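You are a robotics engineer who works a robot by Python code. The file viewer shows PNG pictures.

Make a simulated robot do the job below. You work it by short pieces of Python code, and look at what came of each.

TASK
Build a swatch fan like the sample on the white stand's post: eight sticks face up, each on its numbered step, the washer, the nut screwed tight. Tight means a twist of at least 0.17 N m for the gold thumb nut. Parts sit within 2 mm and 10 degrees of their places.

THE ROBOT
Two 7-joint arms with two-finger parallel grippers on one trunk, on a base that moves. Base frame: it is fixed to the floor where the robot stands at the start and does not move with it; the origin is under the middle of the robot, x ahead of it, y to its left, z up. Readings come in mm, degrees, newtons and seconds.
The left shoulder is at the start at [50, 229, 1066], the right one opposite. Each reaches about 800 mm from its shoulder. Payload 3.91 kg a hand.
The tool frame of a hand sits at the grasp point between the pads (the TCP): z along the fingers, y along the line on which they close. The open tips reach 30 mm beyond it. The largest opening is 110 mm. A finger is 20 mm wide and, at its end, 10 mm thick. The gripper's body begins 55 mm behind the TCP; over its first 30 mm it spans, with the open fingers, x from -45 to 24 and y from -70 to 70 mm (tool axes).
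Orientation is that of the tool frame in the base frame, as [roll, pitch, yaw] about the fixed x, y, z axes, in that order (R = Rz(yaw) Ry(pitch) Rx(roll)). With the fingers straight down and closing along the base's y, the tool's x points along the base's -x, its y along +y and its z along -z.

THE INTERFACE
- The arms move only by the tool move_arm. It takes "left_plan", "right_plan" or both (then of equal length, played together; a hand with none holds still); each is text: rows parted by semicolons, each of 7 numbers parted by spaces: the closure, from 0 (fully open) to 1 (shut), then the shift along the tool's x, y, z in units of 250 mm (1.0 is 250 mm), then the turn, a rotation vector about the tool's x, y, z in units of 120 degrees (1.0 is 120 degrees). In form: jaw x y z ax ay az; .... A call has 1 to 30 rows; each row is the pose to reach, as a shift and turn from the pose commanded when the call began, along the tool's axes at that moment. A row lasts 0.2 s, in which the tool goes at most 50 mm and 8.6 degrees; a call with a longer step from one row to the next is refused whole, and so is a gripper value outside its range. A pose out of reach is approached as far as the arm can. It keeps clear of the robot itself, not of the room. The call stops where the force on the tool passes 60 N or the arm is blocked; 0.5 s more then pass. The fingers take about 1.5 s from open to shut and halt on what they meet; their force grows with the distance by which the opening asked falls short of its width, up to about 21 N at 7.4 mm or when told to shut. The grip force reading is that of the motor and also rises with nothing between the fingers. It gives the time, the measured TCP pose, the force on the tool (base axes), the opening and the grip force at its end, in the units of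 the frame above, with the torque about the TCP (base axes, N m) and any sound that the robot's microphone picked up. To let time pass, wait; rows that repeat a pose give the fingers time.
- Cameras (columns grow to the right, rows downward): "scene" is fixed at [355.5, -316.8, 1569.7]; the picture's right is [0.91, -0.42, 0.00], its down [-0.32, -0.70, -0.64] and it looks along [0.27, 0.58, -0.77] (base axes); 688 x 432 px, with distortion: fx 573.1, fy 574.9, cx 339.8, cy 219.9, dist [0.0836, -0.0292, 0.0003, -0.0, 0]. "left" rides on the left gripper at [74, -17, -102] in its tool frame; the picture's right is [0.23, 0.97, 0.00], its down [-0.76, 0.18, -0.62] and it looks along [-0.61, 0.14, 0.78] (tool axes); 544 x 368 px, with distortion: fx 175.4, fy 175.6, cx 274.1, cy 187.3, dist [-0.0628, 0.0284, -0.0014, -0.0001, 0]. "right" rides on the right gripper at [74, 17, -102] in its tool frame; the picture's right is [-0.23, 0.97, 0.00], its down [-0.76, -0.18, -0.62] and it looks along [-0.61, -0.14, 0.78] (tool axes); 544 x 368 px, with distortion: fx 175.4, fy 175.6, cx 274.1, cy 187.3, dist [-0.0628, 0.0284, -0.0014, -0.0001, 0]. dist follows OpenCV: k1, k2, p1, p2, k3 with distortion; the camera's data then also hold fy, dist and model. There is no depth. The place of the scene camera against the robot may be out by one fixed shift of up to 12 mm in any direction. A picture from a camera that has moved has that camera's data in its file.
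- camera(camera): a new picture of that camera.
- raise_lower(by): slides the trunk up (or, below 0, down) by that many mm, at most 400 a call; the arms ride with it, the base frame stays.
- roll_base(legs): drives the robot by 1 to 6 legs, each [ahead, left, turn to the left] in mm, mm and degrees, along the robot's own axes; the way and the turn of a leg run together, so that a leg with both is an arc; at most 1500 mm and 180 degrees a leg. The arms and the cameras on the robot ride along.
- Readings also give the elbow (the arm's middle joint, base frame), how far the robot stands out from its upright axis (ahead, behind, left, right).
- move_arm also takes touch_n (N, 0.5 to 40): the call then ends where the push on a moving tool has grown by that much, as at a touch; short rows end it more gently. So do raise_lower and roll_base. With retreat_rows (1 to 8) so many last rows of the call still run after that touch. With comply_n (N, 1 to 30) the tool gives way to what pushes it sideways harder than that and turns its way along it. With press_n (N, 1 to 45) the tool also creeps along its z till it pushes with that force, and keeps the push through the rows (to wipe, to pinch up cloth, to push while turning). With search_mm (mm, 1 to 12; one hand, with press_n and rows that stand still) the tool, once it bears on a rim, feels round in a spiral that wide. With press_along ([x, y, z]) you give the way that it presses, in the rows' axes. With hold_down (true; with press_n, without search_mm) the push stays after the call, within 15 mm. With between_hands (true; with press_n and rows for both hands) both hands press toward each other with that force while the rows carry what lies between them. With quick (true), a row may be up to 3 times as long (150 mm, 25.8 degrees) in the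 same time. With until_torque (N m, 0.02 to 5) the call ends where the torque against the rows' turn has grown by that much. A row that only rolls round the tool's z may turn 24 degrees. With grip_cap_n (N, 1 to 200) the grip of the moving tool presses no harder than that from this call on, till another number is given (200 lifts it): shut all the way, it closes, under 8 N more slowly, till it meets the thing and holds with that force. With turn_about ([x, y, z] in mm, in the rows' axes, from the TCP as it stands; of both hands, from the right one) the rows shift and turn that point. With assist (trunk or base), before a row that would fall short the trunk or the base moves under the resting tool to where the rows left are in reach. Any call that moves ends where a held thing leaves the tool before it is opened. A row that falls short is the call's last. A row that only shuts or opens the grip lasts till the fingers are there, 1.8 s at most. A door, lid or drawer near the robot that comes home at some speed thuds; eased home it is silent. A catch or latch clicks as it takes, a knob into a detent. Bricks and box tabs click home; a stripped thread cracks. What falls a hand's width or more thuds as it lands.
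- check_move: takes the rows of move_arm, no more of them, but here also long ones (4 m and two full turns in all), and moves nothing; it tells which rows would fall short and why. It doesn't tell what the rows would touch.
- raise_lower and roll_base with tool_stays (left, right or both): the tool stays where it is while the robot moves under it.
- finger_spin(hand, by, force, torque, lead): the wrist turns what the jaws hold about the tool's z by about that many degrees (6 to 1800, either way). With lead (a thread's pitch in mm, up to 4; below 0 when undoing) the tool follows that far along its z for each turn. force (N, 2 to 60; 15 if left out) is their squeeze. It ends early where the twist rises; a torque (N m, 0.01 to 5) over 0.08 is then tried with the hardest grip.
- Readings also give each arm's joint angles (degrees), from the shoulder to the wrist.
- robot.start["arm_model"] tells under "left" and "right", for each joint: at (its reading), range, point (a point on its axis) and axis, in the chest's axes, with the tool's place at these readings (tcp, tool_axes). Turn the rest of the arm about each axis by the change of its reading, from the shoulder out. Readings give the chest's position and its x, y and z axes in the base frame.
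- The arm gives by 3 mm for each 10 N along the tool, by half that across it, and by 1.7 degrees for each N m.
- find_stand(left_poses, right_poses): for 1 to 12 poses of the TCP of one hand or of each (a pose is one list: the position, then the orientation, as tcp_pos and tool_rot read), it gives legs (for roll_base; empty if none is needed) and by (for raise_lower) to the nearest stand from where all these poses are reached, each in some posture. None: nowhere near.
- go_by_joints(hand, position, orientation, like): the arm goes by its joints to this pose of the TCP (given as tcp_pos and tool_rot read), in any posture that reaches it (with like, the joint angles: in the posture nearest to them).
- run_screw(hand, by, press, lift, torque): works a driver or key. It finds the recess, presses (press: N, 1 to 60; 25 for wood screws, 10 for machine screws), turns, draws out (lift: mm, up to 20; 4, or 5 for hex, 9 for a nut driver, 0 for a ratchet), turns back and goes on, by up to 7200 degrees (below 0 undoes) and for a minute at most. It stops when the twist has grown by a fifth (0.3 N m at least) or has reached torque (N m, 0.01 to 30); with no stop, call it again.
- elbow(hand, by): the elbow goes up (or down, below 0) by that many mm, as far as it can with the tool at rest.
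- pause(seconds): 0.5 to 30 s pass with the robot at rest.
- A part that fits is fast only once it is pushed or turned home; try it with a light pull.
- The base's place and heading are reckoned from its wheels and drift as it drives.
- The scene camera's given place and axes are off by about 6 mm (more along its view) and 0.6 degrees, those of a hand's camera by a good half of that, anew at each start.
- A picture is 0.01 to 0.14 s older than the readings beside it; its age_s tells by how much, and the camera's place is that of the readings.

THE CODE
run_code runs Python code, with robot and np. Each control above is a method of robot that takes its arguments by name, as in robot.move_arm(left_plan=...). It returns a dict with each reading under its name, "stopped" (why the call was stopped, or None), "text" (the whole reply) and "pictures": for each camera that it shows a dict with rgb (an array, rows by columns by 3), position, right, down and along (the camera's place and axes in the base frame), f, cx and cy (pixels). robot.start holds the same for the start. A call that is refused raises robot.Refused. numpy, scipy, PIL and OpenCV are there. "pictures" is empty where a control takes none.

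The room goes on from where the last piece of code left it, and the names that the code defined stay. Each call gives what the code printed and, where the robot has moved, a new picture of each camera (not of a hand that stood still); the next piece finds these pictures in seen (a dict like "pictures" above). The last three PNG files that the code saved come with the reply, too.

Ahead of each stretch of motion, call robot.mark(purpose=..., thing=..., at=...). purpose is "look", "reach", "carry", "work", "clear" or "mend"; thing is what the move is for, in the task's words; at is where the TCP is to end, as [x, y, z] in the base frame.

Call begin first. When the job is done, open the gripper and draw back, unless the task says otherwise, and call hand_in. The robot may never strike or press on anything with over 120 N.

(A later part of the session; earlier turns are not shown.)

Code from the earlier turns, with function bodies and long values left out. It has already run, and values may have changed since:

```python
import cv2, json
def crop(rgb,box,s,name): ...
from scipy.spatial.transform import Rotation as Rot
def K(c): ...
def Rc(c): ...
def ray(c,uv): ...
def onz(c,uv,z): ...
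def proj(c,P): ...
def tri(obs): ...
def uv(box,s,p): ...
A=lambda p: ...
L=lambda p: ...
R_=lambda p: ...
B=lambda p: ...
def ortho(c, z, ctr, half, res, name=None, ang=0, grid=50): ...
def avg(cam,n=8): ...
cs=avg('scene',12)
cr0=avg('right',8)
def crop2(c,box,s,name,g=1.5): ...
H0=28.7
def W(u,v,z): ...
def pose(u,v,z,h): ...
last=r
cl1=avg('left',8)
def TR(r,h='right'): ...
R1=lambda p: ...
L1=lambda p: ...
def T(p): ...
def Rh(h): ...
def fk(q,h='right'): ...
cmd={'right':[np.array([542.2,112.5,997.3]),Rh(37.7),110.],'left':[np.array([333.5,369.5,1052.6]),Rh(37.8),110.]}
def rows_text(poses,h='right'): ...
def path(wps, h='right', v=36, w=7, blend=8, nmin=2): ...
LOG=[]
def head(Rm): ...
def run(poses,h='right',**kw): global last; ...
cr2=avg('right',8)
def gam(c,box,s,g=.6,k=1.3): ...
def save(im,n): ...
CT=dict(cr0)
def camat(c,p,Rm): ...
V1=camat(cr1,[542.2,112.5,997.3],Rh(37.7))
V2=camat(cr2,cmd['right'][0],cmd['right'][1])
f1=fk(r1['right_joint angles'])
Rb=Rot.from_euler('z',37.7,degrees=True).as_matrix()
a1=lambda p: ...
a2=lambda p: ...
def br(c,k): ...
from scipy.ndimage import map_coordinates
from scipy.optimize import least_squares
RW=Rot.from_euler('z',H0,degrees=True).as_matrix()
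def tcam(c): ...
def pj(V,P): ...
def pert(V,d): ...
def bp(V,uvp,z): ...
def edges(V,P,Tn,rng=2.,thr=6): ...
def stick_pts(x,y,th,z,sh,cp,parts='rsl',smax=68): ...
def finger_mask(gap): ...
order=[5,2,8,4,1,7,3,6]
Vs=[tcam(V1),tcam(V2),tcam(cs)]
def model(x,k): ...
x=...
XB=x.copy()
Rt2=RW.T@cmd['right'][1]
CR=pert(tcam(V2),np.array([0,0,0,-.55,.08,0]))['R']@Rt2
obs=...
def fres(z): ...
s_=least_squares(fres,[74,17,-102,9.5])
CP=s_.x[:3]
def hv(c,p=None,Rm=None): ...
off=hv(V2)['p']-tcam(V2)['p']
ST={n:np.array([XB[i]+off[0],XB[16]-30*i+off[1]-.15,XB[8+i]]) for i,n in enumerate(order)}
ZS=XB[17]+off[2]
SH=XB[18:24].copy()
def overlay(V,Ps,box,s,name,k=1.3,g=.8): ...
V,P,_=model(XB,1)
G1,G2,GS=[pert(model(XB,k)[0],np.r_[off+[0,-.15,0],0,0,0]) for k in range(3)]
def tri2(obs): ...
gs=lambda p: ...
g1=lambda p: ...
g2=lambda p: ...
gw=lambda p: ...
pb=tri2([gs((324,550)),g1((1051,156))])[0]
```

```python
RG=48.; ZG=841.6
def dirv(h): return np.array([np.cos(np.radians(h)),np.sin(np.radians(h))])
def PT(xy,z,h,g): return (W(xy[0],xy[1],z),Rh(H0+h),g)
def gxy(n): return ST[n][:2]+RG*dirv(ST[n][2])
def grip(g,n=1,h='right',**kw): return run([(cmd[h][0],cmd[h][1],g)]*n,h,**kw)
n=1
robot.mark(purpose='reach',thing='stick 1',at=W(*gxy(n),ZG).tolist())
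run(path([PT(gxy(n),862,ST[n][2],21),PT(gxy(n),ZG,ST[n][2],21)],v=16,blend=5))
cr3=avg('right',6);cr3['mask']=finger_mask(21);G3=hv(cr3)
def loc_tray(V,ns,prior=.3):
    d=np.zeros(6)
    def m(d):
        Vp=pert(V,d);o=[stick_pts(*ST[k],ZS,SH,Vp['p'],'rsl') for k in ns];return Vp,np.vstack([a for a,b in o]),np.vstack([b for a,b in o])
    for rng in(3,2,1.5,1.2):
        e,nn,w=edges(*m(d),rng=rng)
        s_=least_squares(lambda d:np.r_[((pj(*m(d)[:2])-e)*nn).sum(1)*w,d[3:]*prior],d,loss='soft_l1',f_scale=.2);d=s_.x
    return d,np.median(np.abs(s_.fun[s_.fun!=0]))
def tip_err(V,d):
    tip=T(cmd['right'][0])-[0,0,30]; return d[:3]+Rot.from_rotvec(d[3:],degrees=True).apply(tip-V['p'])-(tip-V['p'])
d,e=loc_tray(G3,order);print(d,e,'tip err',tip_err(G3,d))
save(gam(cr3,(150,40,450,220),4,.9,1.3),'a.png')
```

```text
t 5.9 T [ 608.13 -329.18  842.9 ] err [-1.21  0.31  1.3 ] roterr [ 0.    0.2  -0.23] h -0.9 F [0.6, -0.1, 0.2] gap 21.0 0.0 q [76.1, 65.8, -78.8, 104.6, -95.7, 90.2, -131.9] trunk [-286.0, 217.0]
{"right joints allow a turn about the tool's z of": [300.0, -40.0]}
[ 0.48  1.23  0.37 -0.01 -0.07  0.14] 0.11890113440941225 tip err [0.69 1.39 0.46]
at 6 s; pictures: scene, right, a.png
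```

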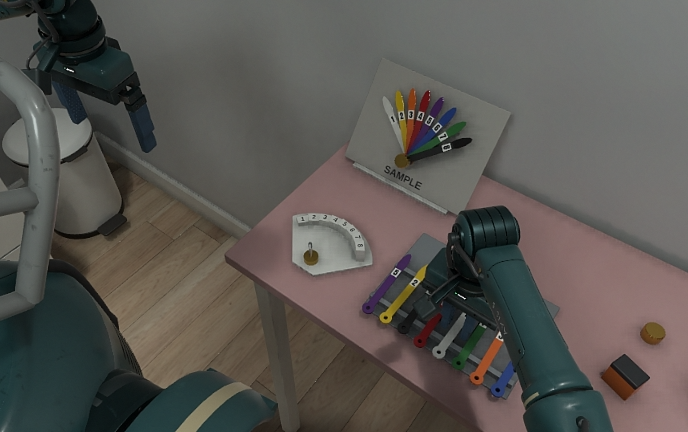

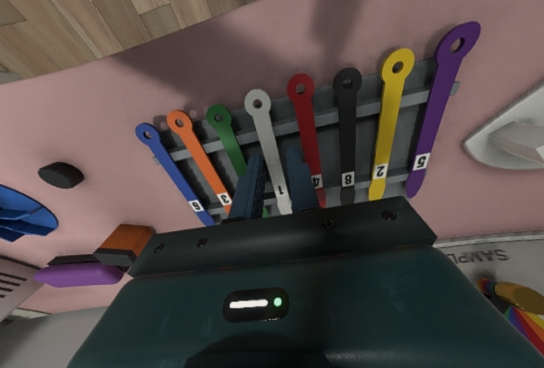

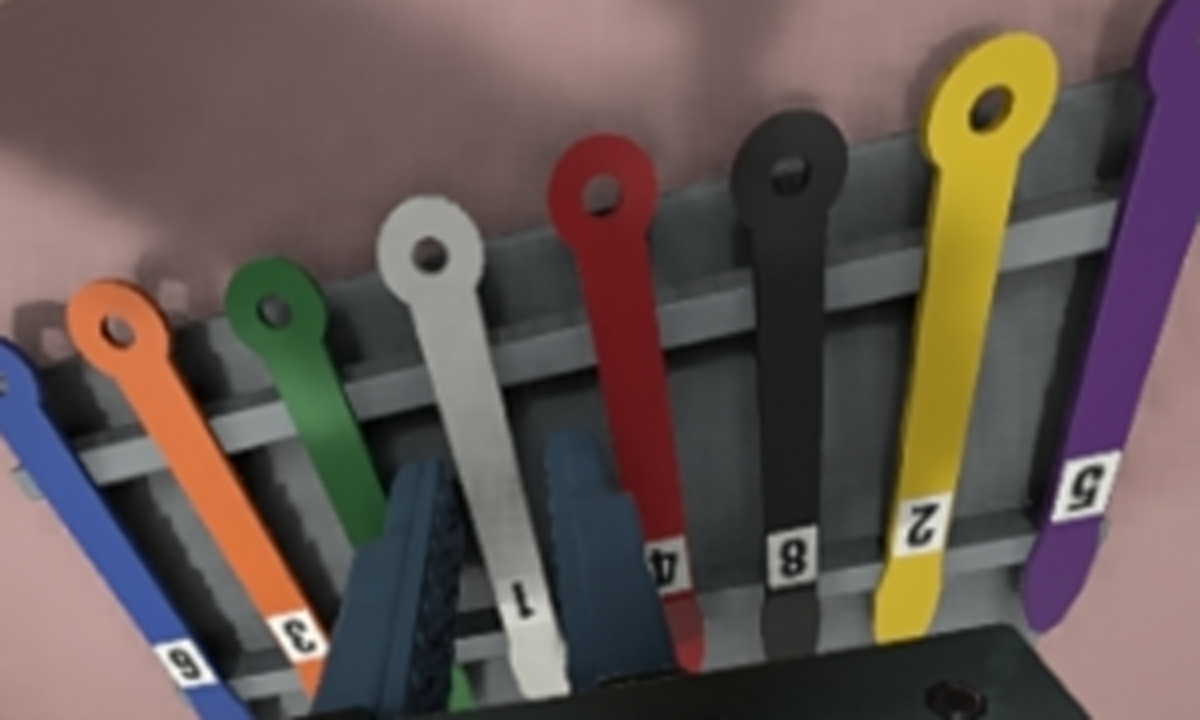

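```python
r3=last
p=W(*(gxy(1)+[-.3,-1.2]),ZG-.3)
r4=run([(p,cmd['right'][1],16),(p,cmd['right'][1],8),(p,cmd['right'][1],0),(p,cmd['right'][1],0)])
cr4=avg('right',6);cr4['mask']=finger_mask(11);G4=hv(cr4)
d,e=loc_tray(G4,[k for k in order if k!=1]);print(d,e,'tip err',tip_err(G4,d))
def fkerr(i):
    h,c,r=LOG[i];f=fk(r['right_joint angles']);tz=-286-r['trunk travel left (down, up)'][0]
    return T(Rb@(f[0]-f1[0])+[542.2,112.5,997.3+tz]-c[0]), RW.T@Rot.from_matrix(Rb@f[1]@c[1].T).as_rotvec(degrees=True)
for i in range(len(LOG)): print(fkerr(i))
def fit_stick(V,x0,z,parts='rs',smax=68,rngs=(3,2,1.2),fz=False):
    x=np.r_[x0,z].astype(float)
    for rng in rngs:
        e,nn,w=edges(V,*stick_pts(*x,SH,V['p'],parts,smax),rng=rng)
        s_=least_squares(lambda x:np.r_[((pj(V,stick_pts(*x,SH,V['p'],parts,smax)[0])-e)*nn).sum(1)*w,(x[3]-z)*(0.01 if fz else 100)],x,loss='soft_l1',f_scale=.2);x=s_.x
    return x,np.median(np.abs(s_.fun[s_.fun!=0]))
print(fit_stick(pert(G4,d),ST[1],ZS),ST[1])
POST=np.array([584.2,-80.3]); ANG={k:49-14*(k-1) for k in range(1,9)}
def carry_path(n,zend,xy=None):
    p=T(cmd['right'][0]); xy=POST+RG*dirv(ANG[n]) if xy is None else xy; h0=head(cmd['right'][1])-H0
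    dd=xy-p[:2]; Ld=np.linalg.norm(dd); f=min(.4,50/Ld); f2=1-min(.3,25/Ld)
    return path([PT(p[:2],p[2]+24,h0,0),PT(p[:2]+dd*f,zend+9,h0+(ANG[n]-h0)*f,0),PT(p[:2]+dd*f2,zend+9,h0+(ANG[n]-h0)*f2,0),PT(xy,zend,ANG[n],0)],v=32,blend=8)
ps=carry_path(1,886);print(len(ps));print(robot.check_move(right_plan=rows_text(ps))['text'])
save(gam(cr4,(200,70,350,220),6,.9,1.3),'a.png')
```

```text
t 7.0 T [ 610.4  -330.65  841.9 ] err [1.36 0.04 0.6 ] roterr [ 0.    0.2  -0.23] h -0.9 F [-0.5, -0.1, 0.0] gap 10.7 21.3 q [76.2, 66.1, -78.7, 104.6, -95.6, 90.3, -132.1] trunk [-286.0, 217.0]
{'left_mean force': [-0.12, -0.12, 0.26], 'right_mean force': [-0.01, 0.47, 0.04], "right joints allow a turn about the tool's z of": [300.0, -40.0]}
[ 0.38  1.66  0.92 -0.02 -0.11  0.15] 0.11994511090833133 tip err [0.67 1.8  1.06]
(array([-0.04, -1.3 ,  0.59]), array([-0.04,  0.27,  0.11]))
(array([0.02, 1.15, 0.89]), array([-0.08,  0.27,  0.27]))
(array([0.38, 0.22, 2.54]), array([-0.08,  0.22,  0.17]))
(array([ 561.83, -328.72,   -0.42,  815.88]), np.float64(0.09962104560582492)) [ 561.35 -328.54   -1.13]
13
every row is in reach
at 7 s; pictures: scene, right, a.png
```

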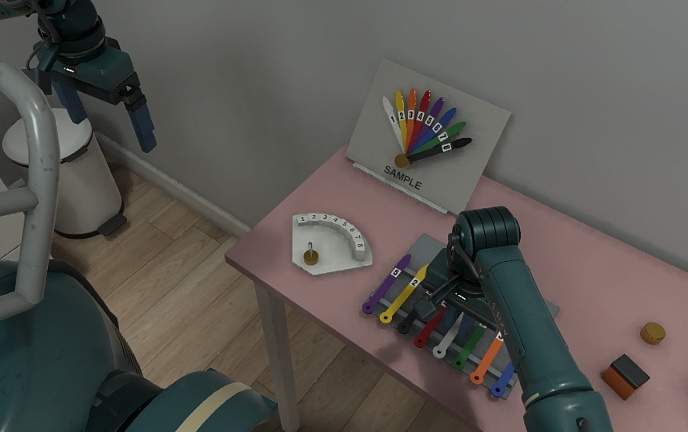

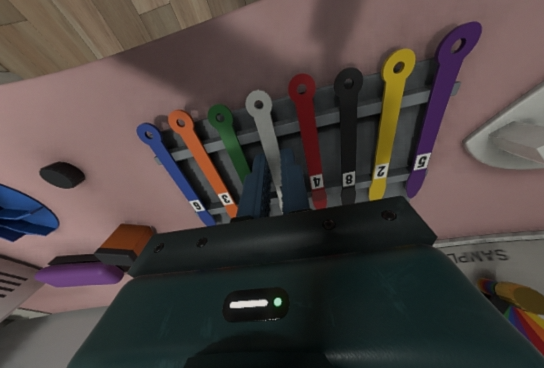

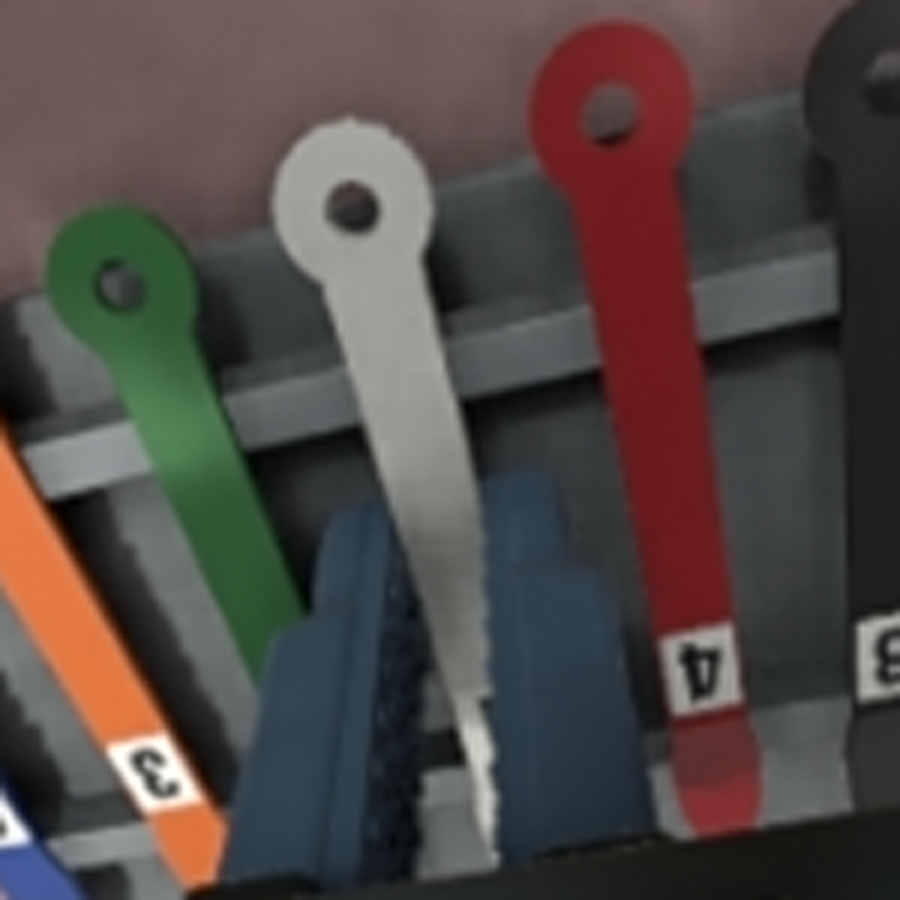

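```python
robot.mark(purpose='carry',thing='stick 1',at=W(*(POST+RG*dirv(49)),845).tolist())
r5=run(carry_path(1,884))
cr5=avg('right',8);cr5['mask']=finger_mask(11);G5=hv(cr5);cs5=avg('scene',6);cl5=avg('left',4)
print(fkerr(-1))
save(gam(cr5,(120,50,350,230),5,1,1.1),'a.png');save(gam(cr5,(235,85,290,135),18,1,1.1),'b.png')
save(np.hstack([gam(cs5,(270,200,350,290),8,1,1.2),gam(cl5,(80,80,160,170),8,1,1)]),'c.png')
```

```text
t 10.1 T [615.58 -44.03 884.5 ] err [-0.11  0.05  0.5 ] roterr [ 0.   0.  -0.3] h 49.3 F [0.5, 0.0, -0.7] gap 10.7 21.3 q [84.8, 20.1, -81.4, 86.2, -95.4, 96.5, -154.8] trunk [-286.0, 217.0]
{"right joints allow a turn about the tool's z of": [330.0, -10.0]}
(array([-0.14, -0.24, -0.42]), array([-0.07, -0.03,  0.22]))
at 10 s; pictures: scene, right, a.png, b.png, c.png
```

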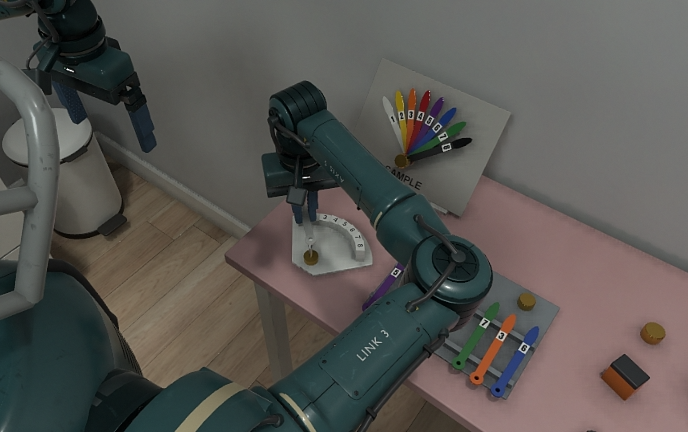

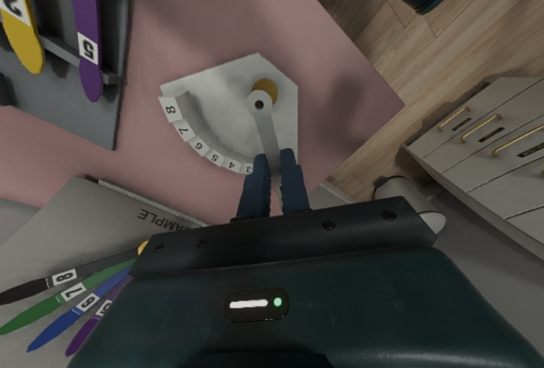

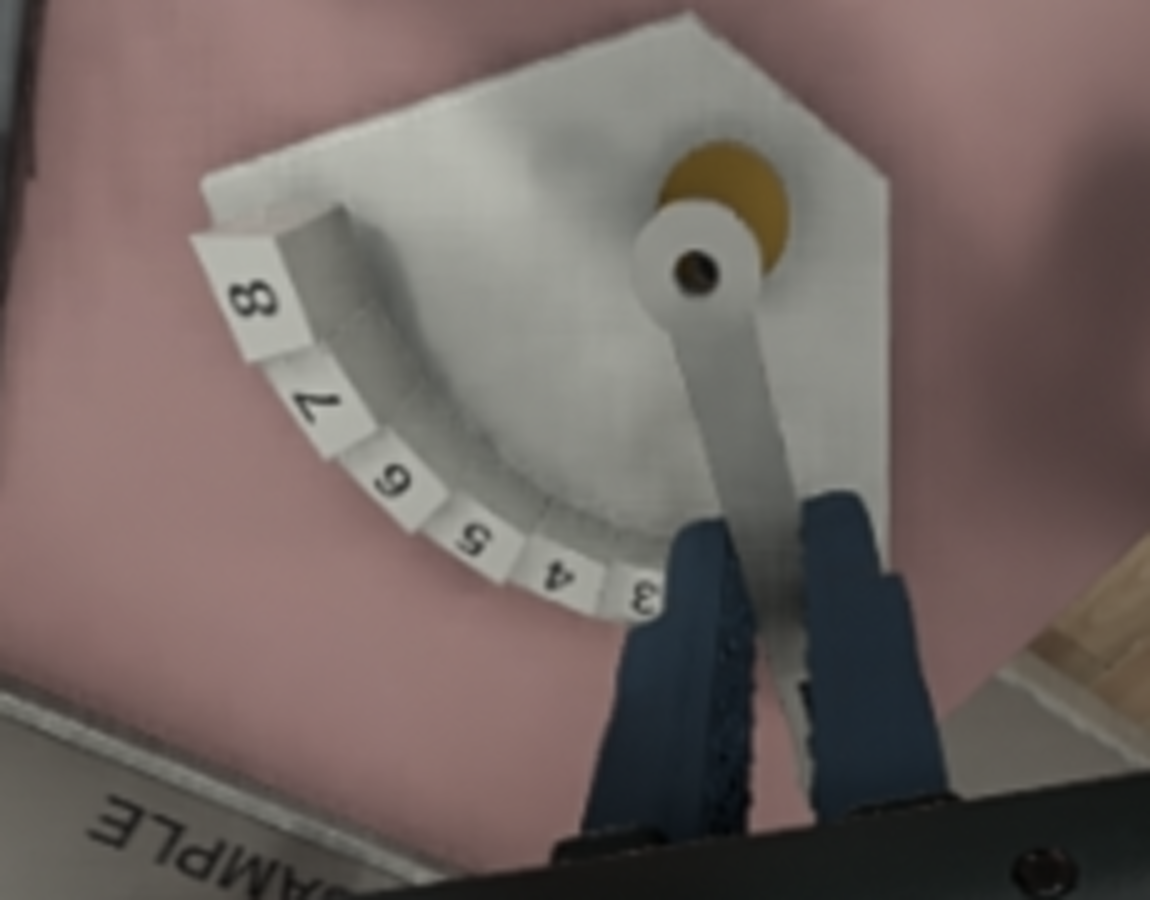

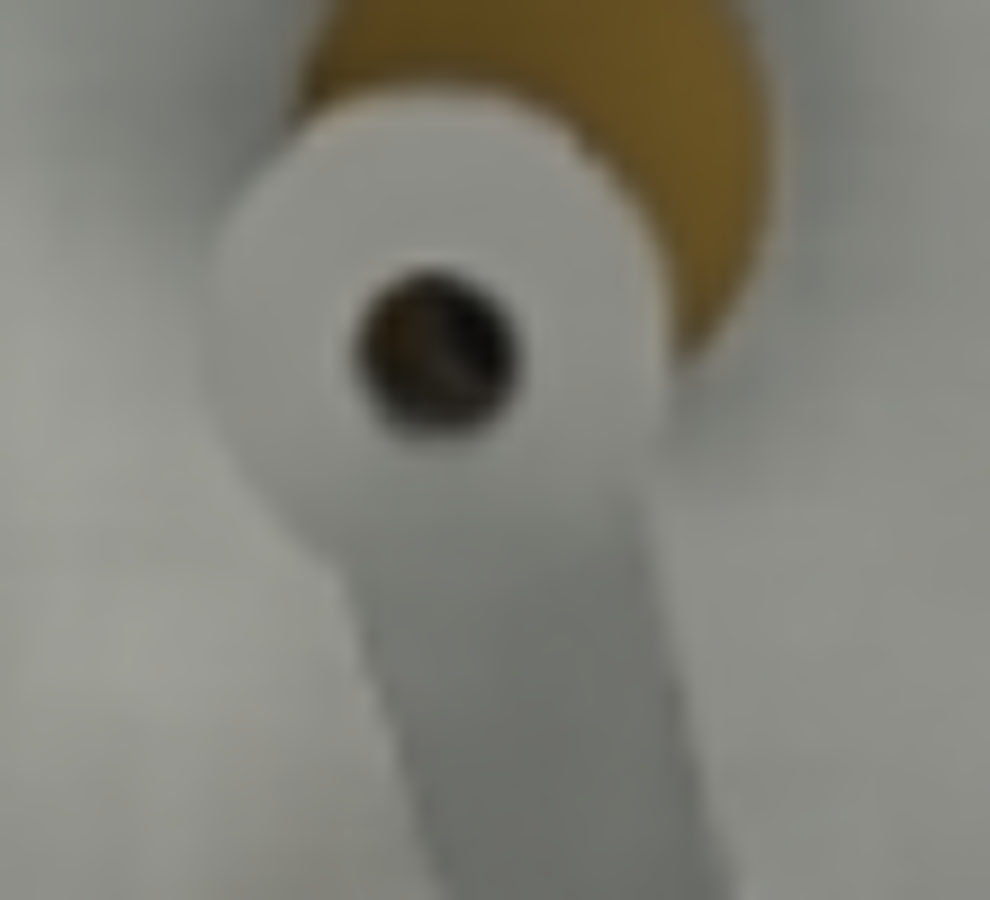

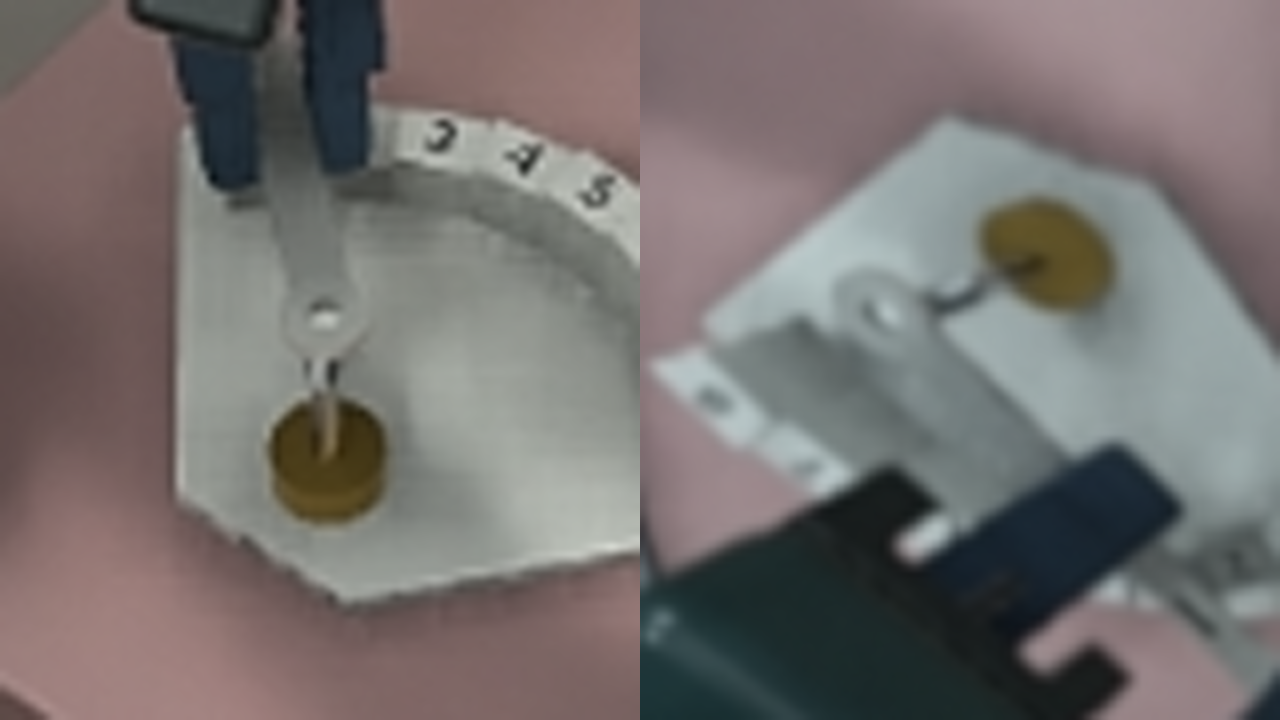

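```python
g5=lambda p:(G5,uv((120,50),5,p))
for n_,o in dict(c1=[gs((160,600)),g5((889,180)),g1((1113,83))],c2=[gs((342,722)),g5((692,11)),g1((985,87))],c3=[gs((876,622)),g5((199,183)),g2((138,790))],d8=[gs((767,454)),g5((252,298)),g2((489,822))],d7=[gs((748,380)),g5((318,405)),g2((548,876))],d6=[gs((696,315)),g5((392,481)),g2((643,895))],d5=[gs((628,262)),g5((474,540)),g2((772,884))],d4=[gs((546,223)),g5((558,577)),g2((940,840))],d3=[gs((451,200)),g5((645,598))],s8i=[gs((729,500)),g5((274,234)),g2((527,740))],s8o=[gs((810,503)),g5((190,235)),g2((402,813))],s8ib=[gs((732,597)),g5((346,202)),g2((345,680))]).items():
    p,e=tri2(o);d=p-pb;print(n_,p,e,'r %.1f ang %.1f'%(np.hypot(*d[:2]),np.degrees(np.arctan2(d[1],d[0]))))
def cyl_pts(x,y,r,z0,z1,cp,step=8):
    a=np.radians(np.arange(0,360,step));N=np.c_[np.cos(a),np.sin(a)];P=N*r+[x,y];vis=((cp[:2]-P)*N).sum(1)>0
    return np.c_[P,np.where(vis,z0,z1)],np.c_[-N[:,1],N[:,0],0*a]
def fit_cyl(V,x0,z0,z1,keep=None,rfix=False,rngs=(4,2,1.2)):
    x=np.array(x0,float)
    for rng in rngs:
        P,Tn=cyl_pts(*x,z0,z1,V['p']);e,nn,w=edges(V,P,Tn,rng=rng)
        if keep is not None: w=w*keep(pj(V,P))
        s_=least_squares(lambda x:np.r_[((pj(V,cyl_pts(*x,z0,z1,V['p'])[0])-e)*nn).sum(1)*w,(x[2]-x0[2])*(50 if rfix else 0.01)],x,loss='soft_l1',f_scale=.2);x=s_.x
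    return x,round(float(np.median(np.abs(s_.fun[s_.fun!=0]))),3),int((w>0).sum())
print('boss scene',fit_cyl(GS,[584,-79,12],800,813,rngs=(2,1.5,1.2)))
kp=lambda q:np.linalg.norm(q-[258.9,104.2],axis=1)>15
print('boss right',fit_cyl(G5,[584,-79,12],800,813,kp))
print('hole',fit_cyl(G5,[584.5,-80,3.1],857.5,857.5,rngs=(2,1.5)))
print('stick',fit_stick(G5,[584.5,-80,49.5],857.5,'rsh',45))
print('hole in G4',pj(G4,[[*fit_cyl(G4,[561.4,-330.4,3.1],814.9,814.9,rngs=(2,1.5))[0][:2],814.9]]),pj(G5,[[*fit_cyl(G5,[584.5,-80,3.1],857.5,857.5,rngs=(2,1.5))[0][:2],857.5]]))
```

```text
c1 [563.36 -57.64 803.06] [0.17 0.69 0.73] r 30.0 ang 134.1
c2 [ 562.86 -100.55  802.28] [0.62 0.31 0.78] r 30.2 ang -135.0
c3 [ 638.41 -162.53  801.07] [0.6  0.98 0.59] r 99.4 ang -57.0
d8 [ 636.82 -138.11  832.57] [0.3  0.61 0.41] r 79.0 ang -48.2
d7 [ 650.45 -123.67  829.35] [0.43 0.77 0.58] r 79.8 ang -33.9
d6 [ 658.72 -106.73  826.97] [0.45 0.66 0.23] r 79.4 ang -20.3
d5 [663.42 -87.86 824.02] [0.57 0.64 0.09] r 79.7 ang -6.2
d4 [663.28 -68.84 821.3 ] [0.33 0.32 0.04] r 79.7 ang 7.5
d3 [658.4  -49.99 818.91] [0.13 0.13] r 79.7 ang 21.5
s8i [ 625.21 -138.3   831.91] [0.4  0.36 0.05] r 71.9 ang -55.3
s8o [ 632.96 -149.71  832.01] [0.3  0.72 0.58] r 85.7 ang -55.3
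s8ib [ 625.82 -138.48  802.55] [0.46 0.23 0.3 ] r 72.4 ang -54.9
boss scene (array([585.4 , -77.89,  11.24]), 0.102, 44)
boss right (array([585.63, -78.44,  11.91]), 0.111, 26)
hole (array([584.53, -80.39,   2.97]), 0.098, 45)
stick (array([584.48, -80.4 ,  49.16, 857.5 ]), np.float64(0.12921350208880047))
hole in G4 [[258.33 104.24]] [[258.81 104.29]]
at 10 s; pictures: none, as the robot has not moved
```

```python
# stand params: x,y,phi,zp,zb,rb,back,sideang,sidedist,ri,ro,hw,t,dang,zs
SP=np.array([585.3,-78.5,0.3,802.5,812.6,12,22.2,50.5,30.5,72,85.5,8.7,2.75,14,813.])
def seg(a,b,step=2.5,m=1.5):
    a=np.array(a,float);b=np.array(b,float);L_=np.linalg.norm(b-a);return a,b,(b-a)/L_
def line(a,b,n,m=.12):
    a=np.array(a,float);b=np.array(b,float);s=np.linspace(m,1-m,n)[:,None];return a+(b-a)*s,np.tile((b-a)/np.linalg.norm(b-a),(n,1))
def stand_pts(S_,cp,steps=range(1,9),boss=True):
    x,y,phi,zp,zb,rb,back,sa,sd,ri,ro,hw,t,da,zs=S_;o=[]
    def Pp(r,l,ang,z): d=dirv(ang);return [x+r*d[0]-l*d[1],y+r*d[1]+l*d[0],z]
    o.append(cyl_pts(x,y,rb,zp,zb,cp,6))
    o.append(line(Pp(-back,-20,phi,zp),Pp(-back,20,phi,zp),14))
    for sg in(-1,1): o.append(line(Pp(3,sg*sd,phi+sg*sa,zp),Pp(92,sg*sd,phi+sg*sa,zp),24,.06))
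    for k in steps:
        a=phi+da*(4.5-k);z=zs+t*(k-1)
        o.append(line(Pp(ri,-hw,a,z),Pp(ri,hw,a,z),4,.25));o.append(line(Pp(ro,-hw,a,z),Pp(ro,hw,a,z),4,.25))
        if k==8:
            a2=a-da/2;o.append(line(Pp(ri,hw-8.7,a2,z),Pp(ro,hw-8.7,a2,z),5,.2))
    return np.vstack([a for a,b in o]),np.vstack([b for a,b in o])
c2_=np.array([562.86,-100.55]);c3_=np.array([638.0,-162.0]);dd=(c3_-c2_)/np.linalg.norm(c3_-c2_);SP[7]=-np.degrees(np.arctan2(dd[1],dd[0]))+.3;SP[8]=abs(dd[0]*(c2_-SP[:2])[1]-dd[1]*(c2_-SP[:2])[0]);print(SP[7:9])
def add_stick_mask(V,x,y,th,z,pad=3,L_=122):
    c=V['c'];m=np.zeros(c['flt'].shape[:2],np.uint8);d=dirv(th);nn=np.array([-d[1],d[0]])
    a=np.radians(np.arange(0,360,20));ring=np.vstack([np.c_[x+9*np.cos(a),y+9*np.sin(a),0*a+zz] for zz in(z,z-2.7)])
    sh=np.array([[*(np.array([x,y])+l*d+w*nn),zz] for l in(0,L_) for w in(-6.2,6.2) for zz in(z,z-2.7)])
    for P in(ring,sh): cv2.fillConvexPoly(m,cv2.convexHull(pj(V,P).round().astype(np.int32)),1)
    m=cv2.dilate(m,np.ones((pad,pad),np.uint8));c['mask']=np.maximum(c.get('mask',m),m)
add_stick_mask(G5,584.5,-80.4,49.2,857.5)
GL=tcam(cl1);GL=pert(GL,np.r_[np.array([585.3,-78.5,812.6])-bp(GL,uv((0,35),5,(645,388)),818),0,0,0])
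VV=[G5,GS,G1,GL]
x=np.r_[SP,np.zeros(24)]
def smodel(x,k):
    V=pert(VV[k],x[15+6*k:21+6*k]);return (V,*stand_pts(x[:15],V['p']))
for rng in(3,2,1.5,1.2):
    E=[edges(*smodel(x,k),rng=rng) for k in range(4)]
    def res(x):
        o=[((pj(*smodel(x,k)[:2])-E[k][0])*E[k][1]).sum(1)*E[k][2] for k in range(4)]
        return np.r_[np.concatenate(o),x[15:18]*50,x[18:21]*[5,5,50],x[21:24]*.7,x[24:27]*5,x[27:30]*.7,x[30:33]*3,x[33:36]*.02,x[36:39]*1]
    sol=least_squares(res,x,loss='soft_l1',f_scale=.2);x=sol.x;print(np.median(np.abs(sol.fun[sol.fun!=0])))
print(x[:15]);print(x[15:].reshape(4,6));XS=x.copy()
V,P,_=smodel(x,0);overlay(V,[P],(150,45,310,185),7,'a.png',1.1,1)
V,P,_=smodel(x,1);overlay(V,[P],(285,205,380,285),11,'b.png',1.1,1)
V,P,_=smodel(x,3);overlay(V,[P],(75,85,185,165),9,'c.png',.9,1);
```

```text
[39.58 31.27]
0.14510231313293614
0.11749630616189279
0.11074535809236724
0.10288595010982506
[584.87 -78.45   0.04 803.09 813.86  11.54  21.68  40.12  30.5   71.27
  85.32   9.38   2.91  14.13 813.15]
[[ 0.    0.   -0.    0.02 -0.01 -0.  ]
 [ 0.19 -0.04 -0.02 -0.07 -0.11  0.19]
 [-0.27 -0.11  2.42 -0.04 -0.02  0.34]
 [ 0.2  -5.76  3.2   0.62  0.16  0.29]]
at 10 s; pictures: a.png, b.png, c.png
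```

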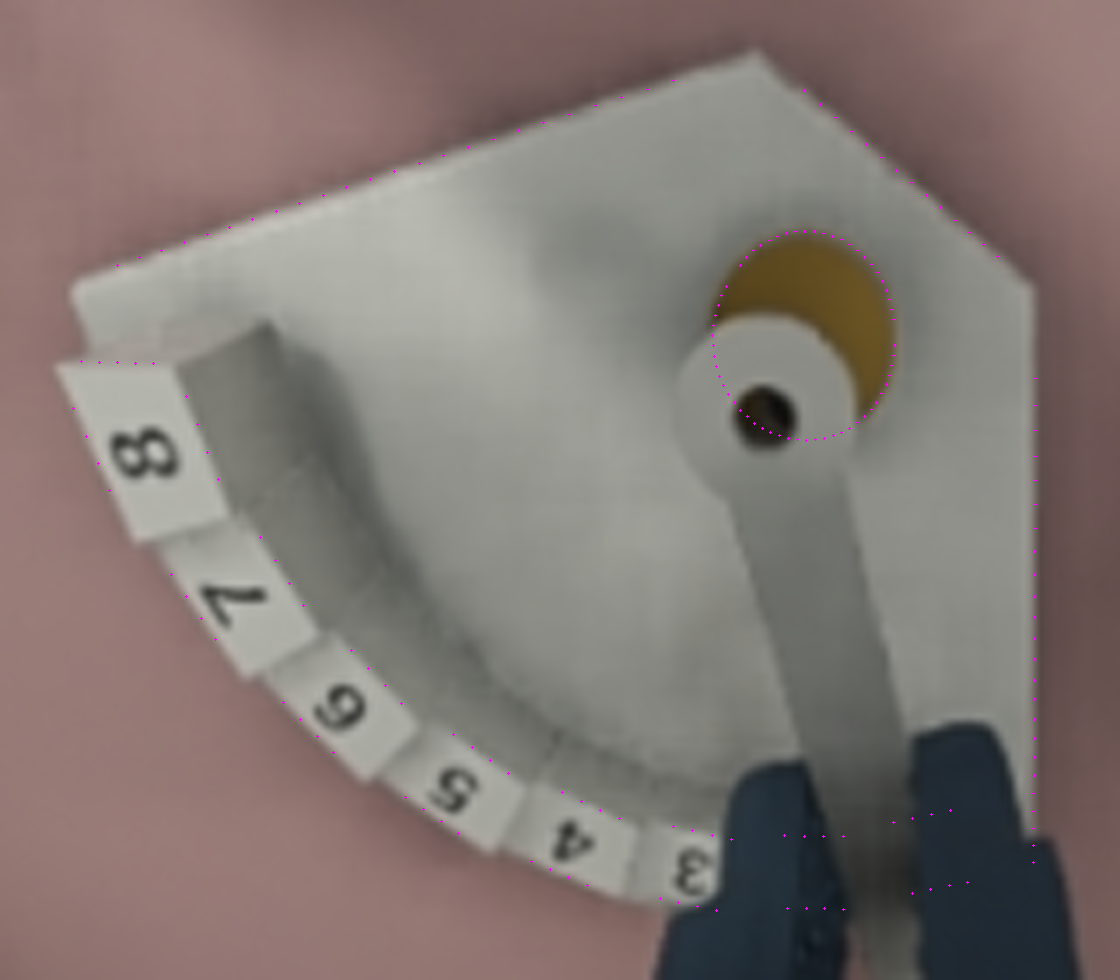

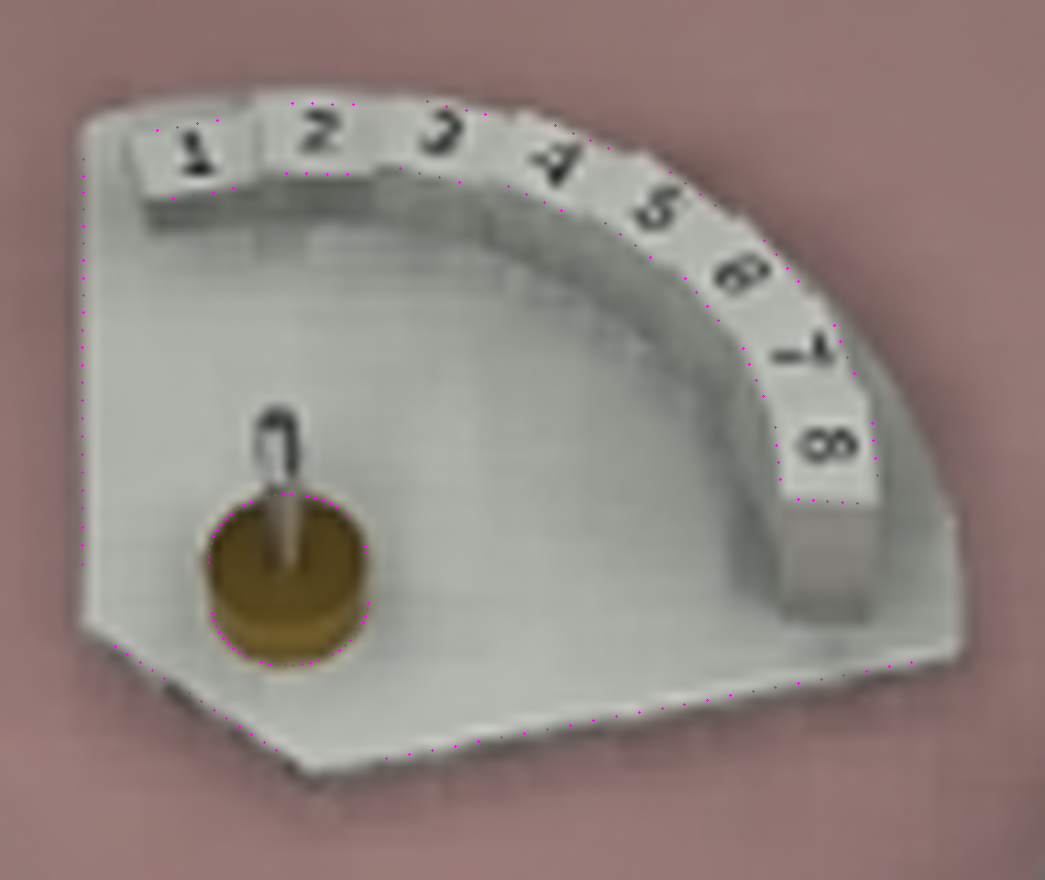

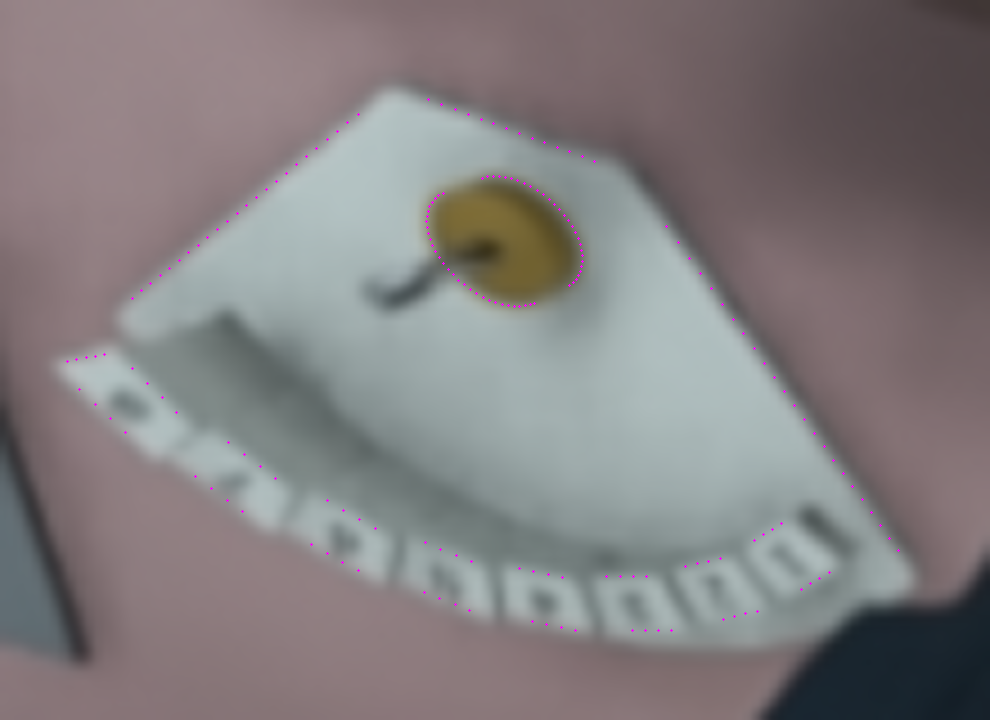

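```python
SP=XS[:15].copy();GS2=smodel(XS,1)[0];GL2=smodel(XS,3)[0]
print(tri2([(GS2,uv((270,200),8,(324,315))),(GL2,uv((80,80),8,(244,310))),(G5,(258.8,104.3))]))
print(tri2([(GS2,uv((270,200),8,(324,315))),(GL2,uv((80,80),8,(244,310)))]))
print('post top',tri2([(GS2,uv((285,205),11,(278,420))),(GL2,uv((75,85),9,(380,290)))]))
for z in(840,843,846,849): print(z,(pj(GS2,[*SP[:2],z])-[285,205]+.5)*11,(pj(GL2,[*SP[:2],z])-[75,85]+.5)*9,(pj(G5,[*SP[:2],z])-[235,85]+.5)*18)
print('mm/px scene',np.linalg.norm(GS2['p']-[585,-78,840])/573)
save(np.hstack([gam(cr0,(468,143,518,178),14,1,1.6),gam(cs,(298,236,323,271),14,1,1.3)]),'a.png')
```

```text
(array([583.76, -80.41, 858.32]), array([0.21, 0.55, 0.56]))
(array([583.33, -80.36, 858.51]), array([0.25, 0.25]))
post top (array([584.12, -78.44, 846.23]), array([0.61, 0.61]))
840 [[281.18 447.84]] [[402.98 287.59]] [[503.58 290.91]]
843 [[280.45 434.91]] [[392.17 292.29]] [[499.11 307.24]]
846 [[279.72 421.91]] [[381.18 297.07]] [[494.49 324.17]]
849 [[278.99 408.85]] [[370.01 301.92]] [[489.69 341.74]]
mm/px scene 1.5756131696994486
at 10 s; pictures: a.png
```

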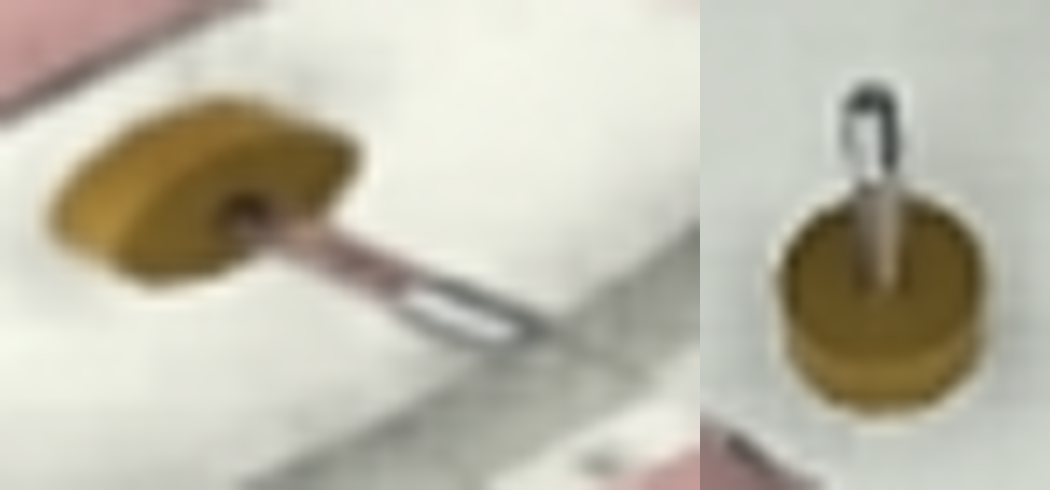

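```python
POST=SP[:2].copy()
def here(): return T(cmd['right'][0]),head(cmd['right'][1])-H0
def loc_stand(V,steps=range(1,9),prior=2.):
    d=np.zeros(6)
    def m(d): Vp=pert(V,d);return (Vp,*stand_pts(SP,Vp['p'],steps))
    for rng in(3.5,2,1.5,1.2):
        e,nn,w=edges(*m(d),rng=rng)
        s_=least_squares(lambda d:np.r_[((pj(*m(d)[:2])-e)*nn).sum(1)*w,d[3:5]*prior,d[5]*.2,d[2]*.15],d,loss='soft_l1',f_scale=.2);d=s_.x
    return d,round(float(np.median(np.abs(s_.fun[s_.fun!=0]))),3)
TH=2.8;ZB=813.3
def measure(n,top_in_hand,show=True,nav=6):
    global G,Gc
    c=avg('right',nav);c['mask']=finger_mask(11);G=hv(c);p,h=here();hx=p[:2]-RG*dirv(h);z=p[2]-top_in_hand
    s,e=fit_stick(G,[*hx,h],z,'rsh',36); ho=fit_cyl(G,[*s[:2],3.05],z,z,rngs=(1.5,1.2))
    sz,_=fit_stick(G,s[:3],z,'rs',36,rngs=(1.5,1.2),fz=True)
    add_stick_mask(G,*s,pad=5)
    for k in range(1,n): add_stick_mask(G,*POST,ANG[k],ZB+TH*k,pad=5)
    d,e2=loc_stand(G);Gc=pert(G,d)
    hole=Gc['p']+Rot.from_rotvec(d[3:],degrees=True).apply(np.r_[s[:2],z]-G['p'])
    print('stick in hand',s[:2]-hx,'dth %.2f'%(s[2]-h),'holefit-stick',ho[0]-np.r_[s[:2],0],'free dz %.1f'%(sz[3]-z),'| cam',d,e2,'| hole-post',hole[:2]-POST,'top z %.1f'%hole[2],'ang %.1f'%(s[2]+d[5]))
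    if show:
        a=overlay(Gc,[stand_pts(SP,Gc['p'])[0],cyl_pts(*POST,2.5,846.5,846.5,Gc['p'],20)[0]],(230,70,295,135),9,None,1.3,.8)
        save(np.hstack([a,gam(c,(230,70,295,135),9,.7,1.3)]),'a.png')
    return hole[:2]-POST,hole[2]
p,h=here();xy=p[:2]+[.55,1.95]
run([PT(p[:2]*.4+xy*.6,882,49.2,0),PT(xy,879.5,49.2,0),PT(xy,878.2,49.2,0)])
print(fkerr(-1));measure(1,26.5)
```

```text
t 10.8 T [617.29 -41.54 878.1 ] err [ 1.05  0.58 -0.1 ] roterr [ 0.   0.1 -0.1] h 49.3 F [-0.1, 0.2, -0.2] gap 10.7 21.4 q [84.4, 19.7, -81.7, 85.6, -95.7, 96.0, -154.9] trunk [-286.0, 217.0]
{"right joints allow a turn about the tool's z of": [330.0, -10.0]}
(array([ 0.14, -0.01,  0.45]), array([-0.03,  0.08, -0.08]))
stick in hand [ 0.28 -0.1 ] dth 0.21 holefit-stick [0.05 0.   2.97] free dz 0.8 | cam [ 0.46 -1.2   1.94  0.07 -0.02  0.07] 0.186 | hole-post [ 0.78 -1.11] top z 853.7 ang 49.5
at 11 s; pictures: scene, right, a.png
```

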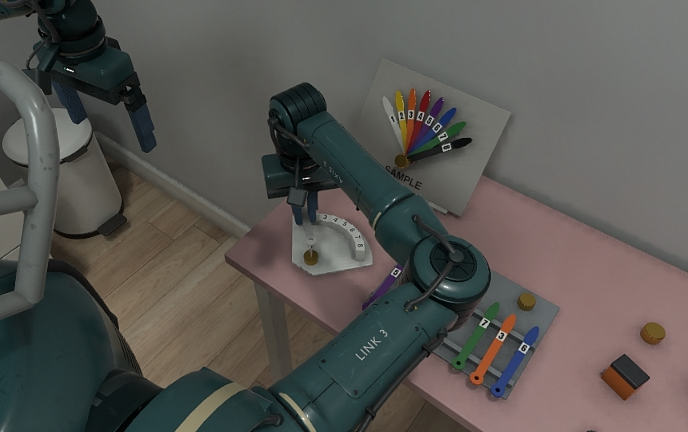

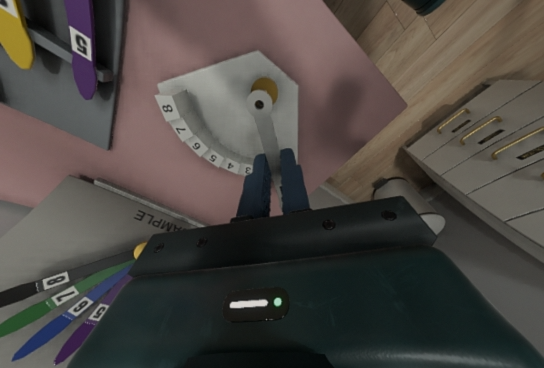

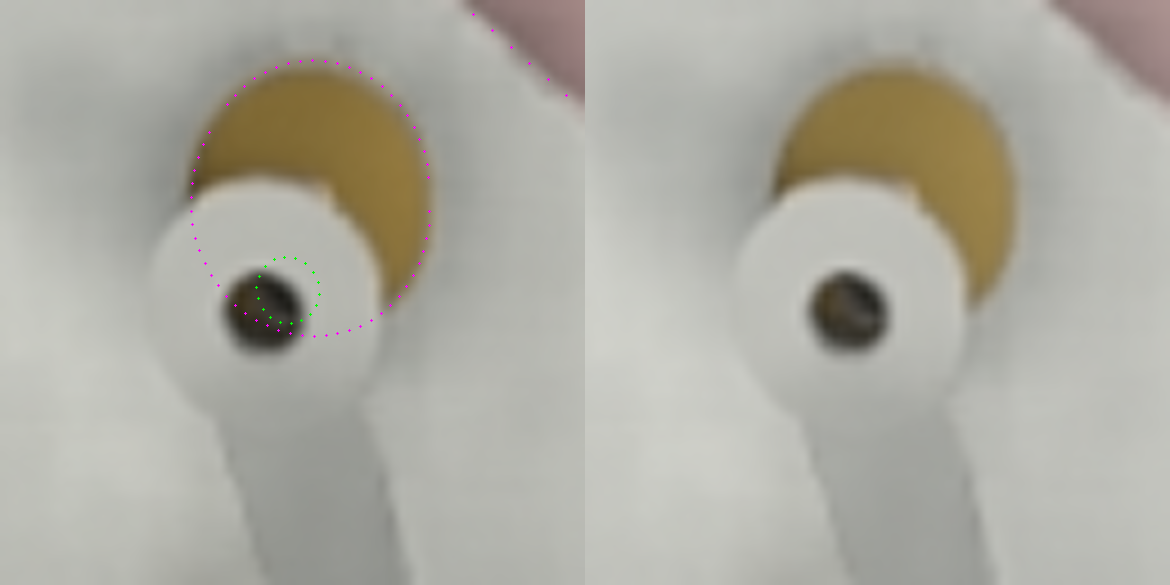

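```python
print(loc_stand(G5), loc_stand(G,prior=.2))
G6=G;overlay(Gc,[stand_pts(SP,Gc['p'])[0]],(145,40,310,185),7,'a.png',1.1,1)
cs6=avg('scene',6);cl6=avg('left',6)
save(np.hstack([gam(cs6,(290,220,330,270),14,1,1.2),gam(cl6,(98,95,148,145),14,1,1)]),'b.png')
save(np.hstack([gam(cs5,(290,220,330,270),14,1,1.2),gam(cl5,(98,95,148,145),14,1,1)]),'c.png')
for i in range(3):
    a=robot.camera(camera='right')['pictures']['right'];print(a['age_s'],np.abs(a['rgb']-G['c']['flt']).mean())
print(np.abs(last['pictures']['right']['rgb']-G['c']['flt']).mean() if last['pictures'] else None)
```

```text
(array([-0.17,  0.21, -0.03,  0.01, -0.06, -0.17]), 0.105) (array([ 0.67, -2.21,  2.03,  0.38,  0.04,  0.09]), 0.118)
0.123 4.9436502
0.123 2.9369426
0.123 6.174713
None
at 11 s; pictures: a.png, b.png, c.png
```

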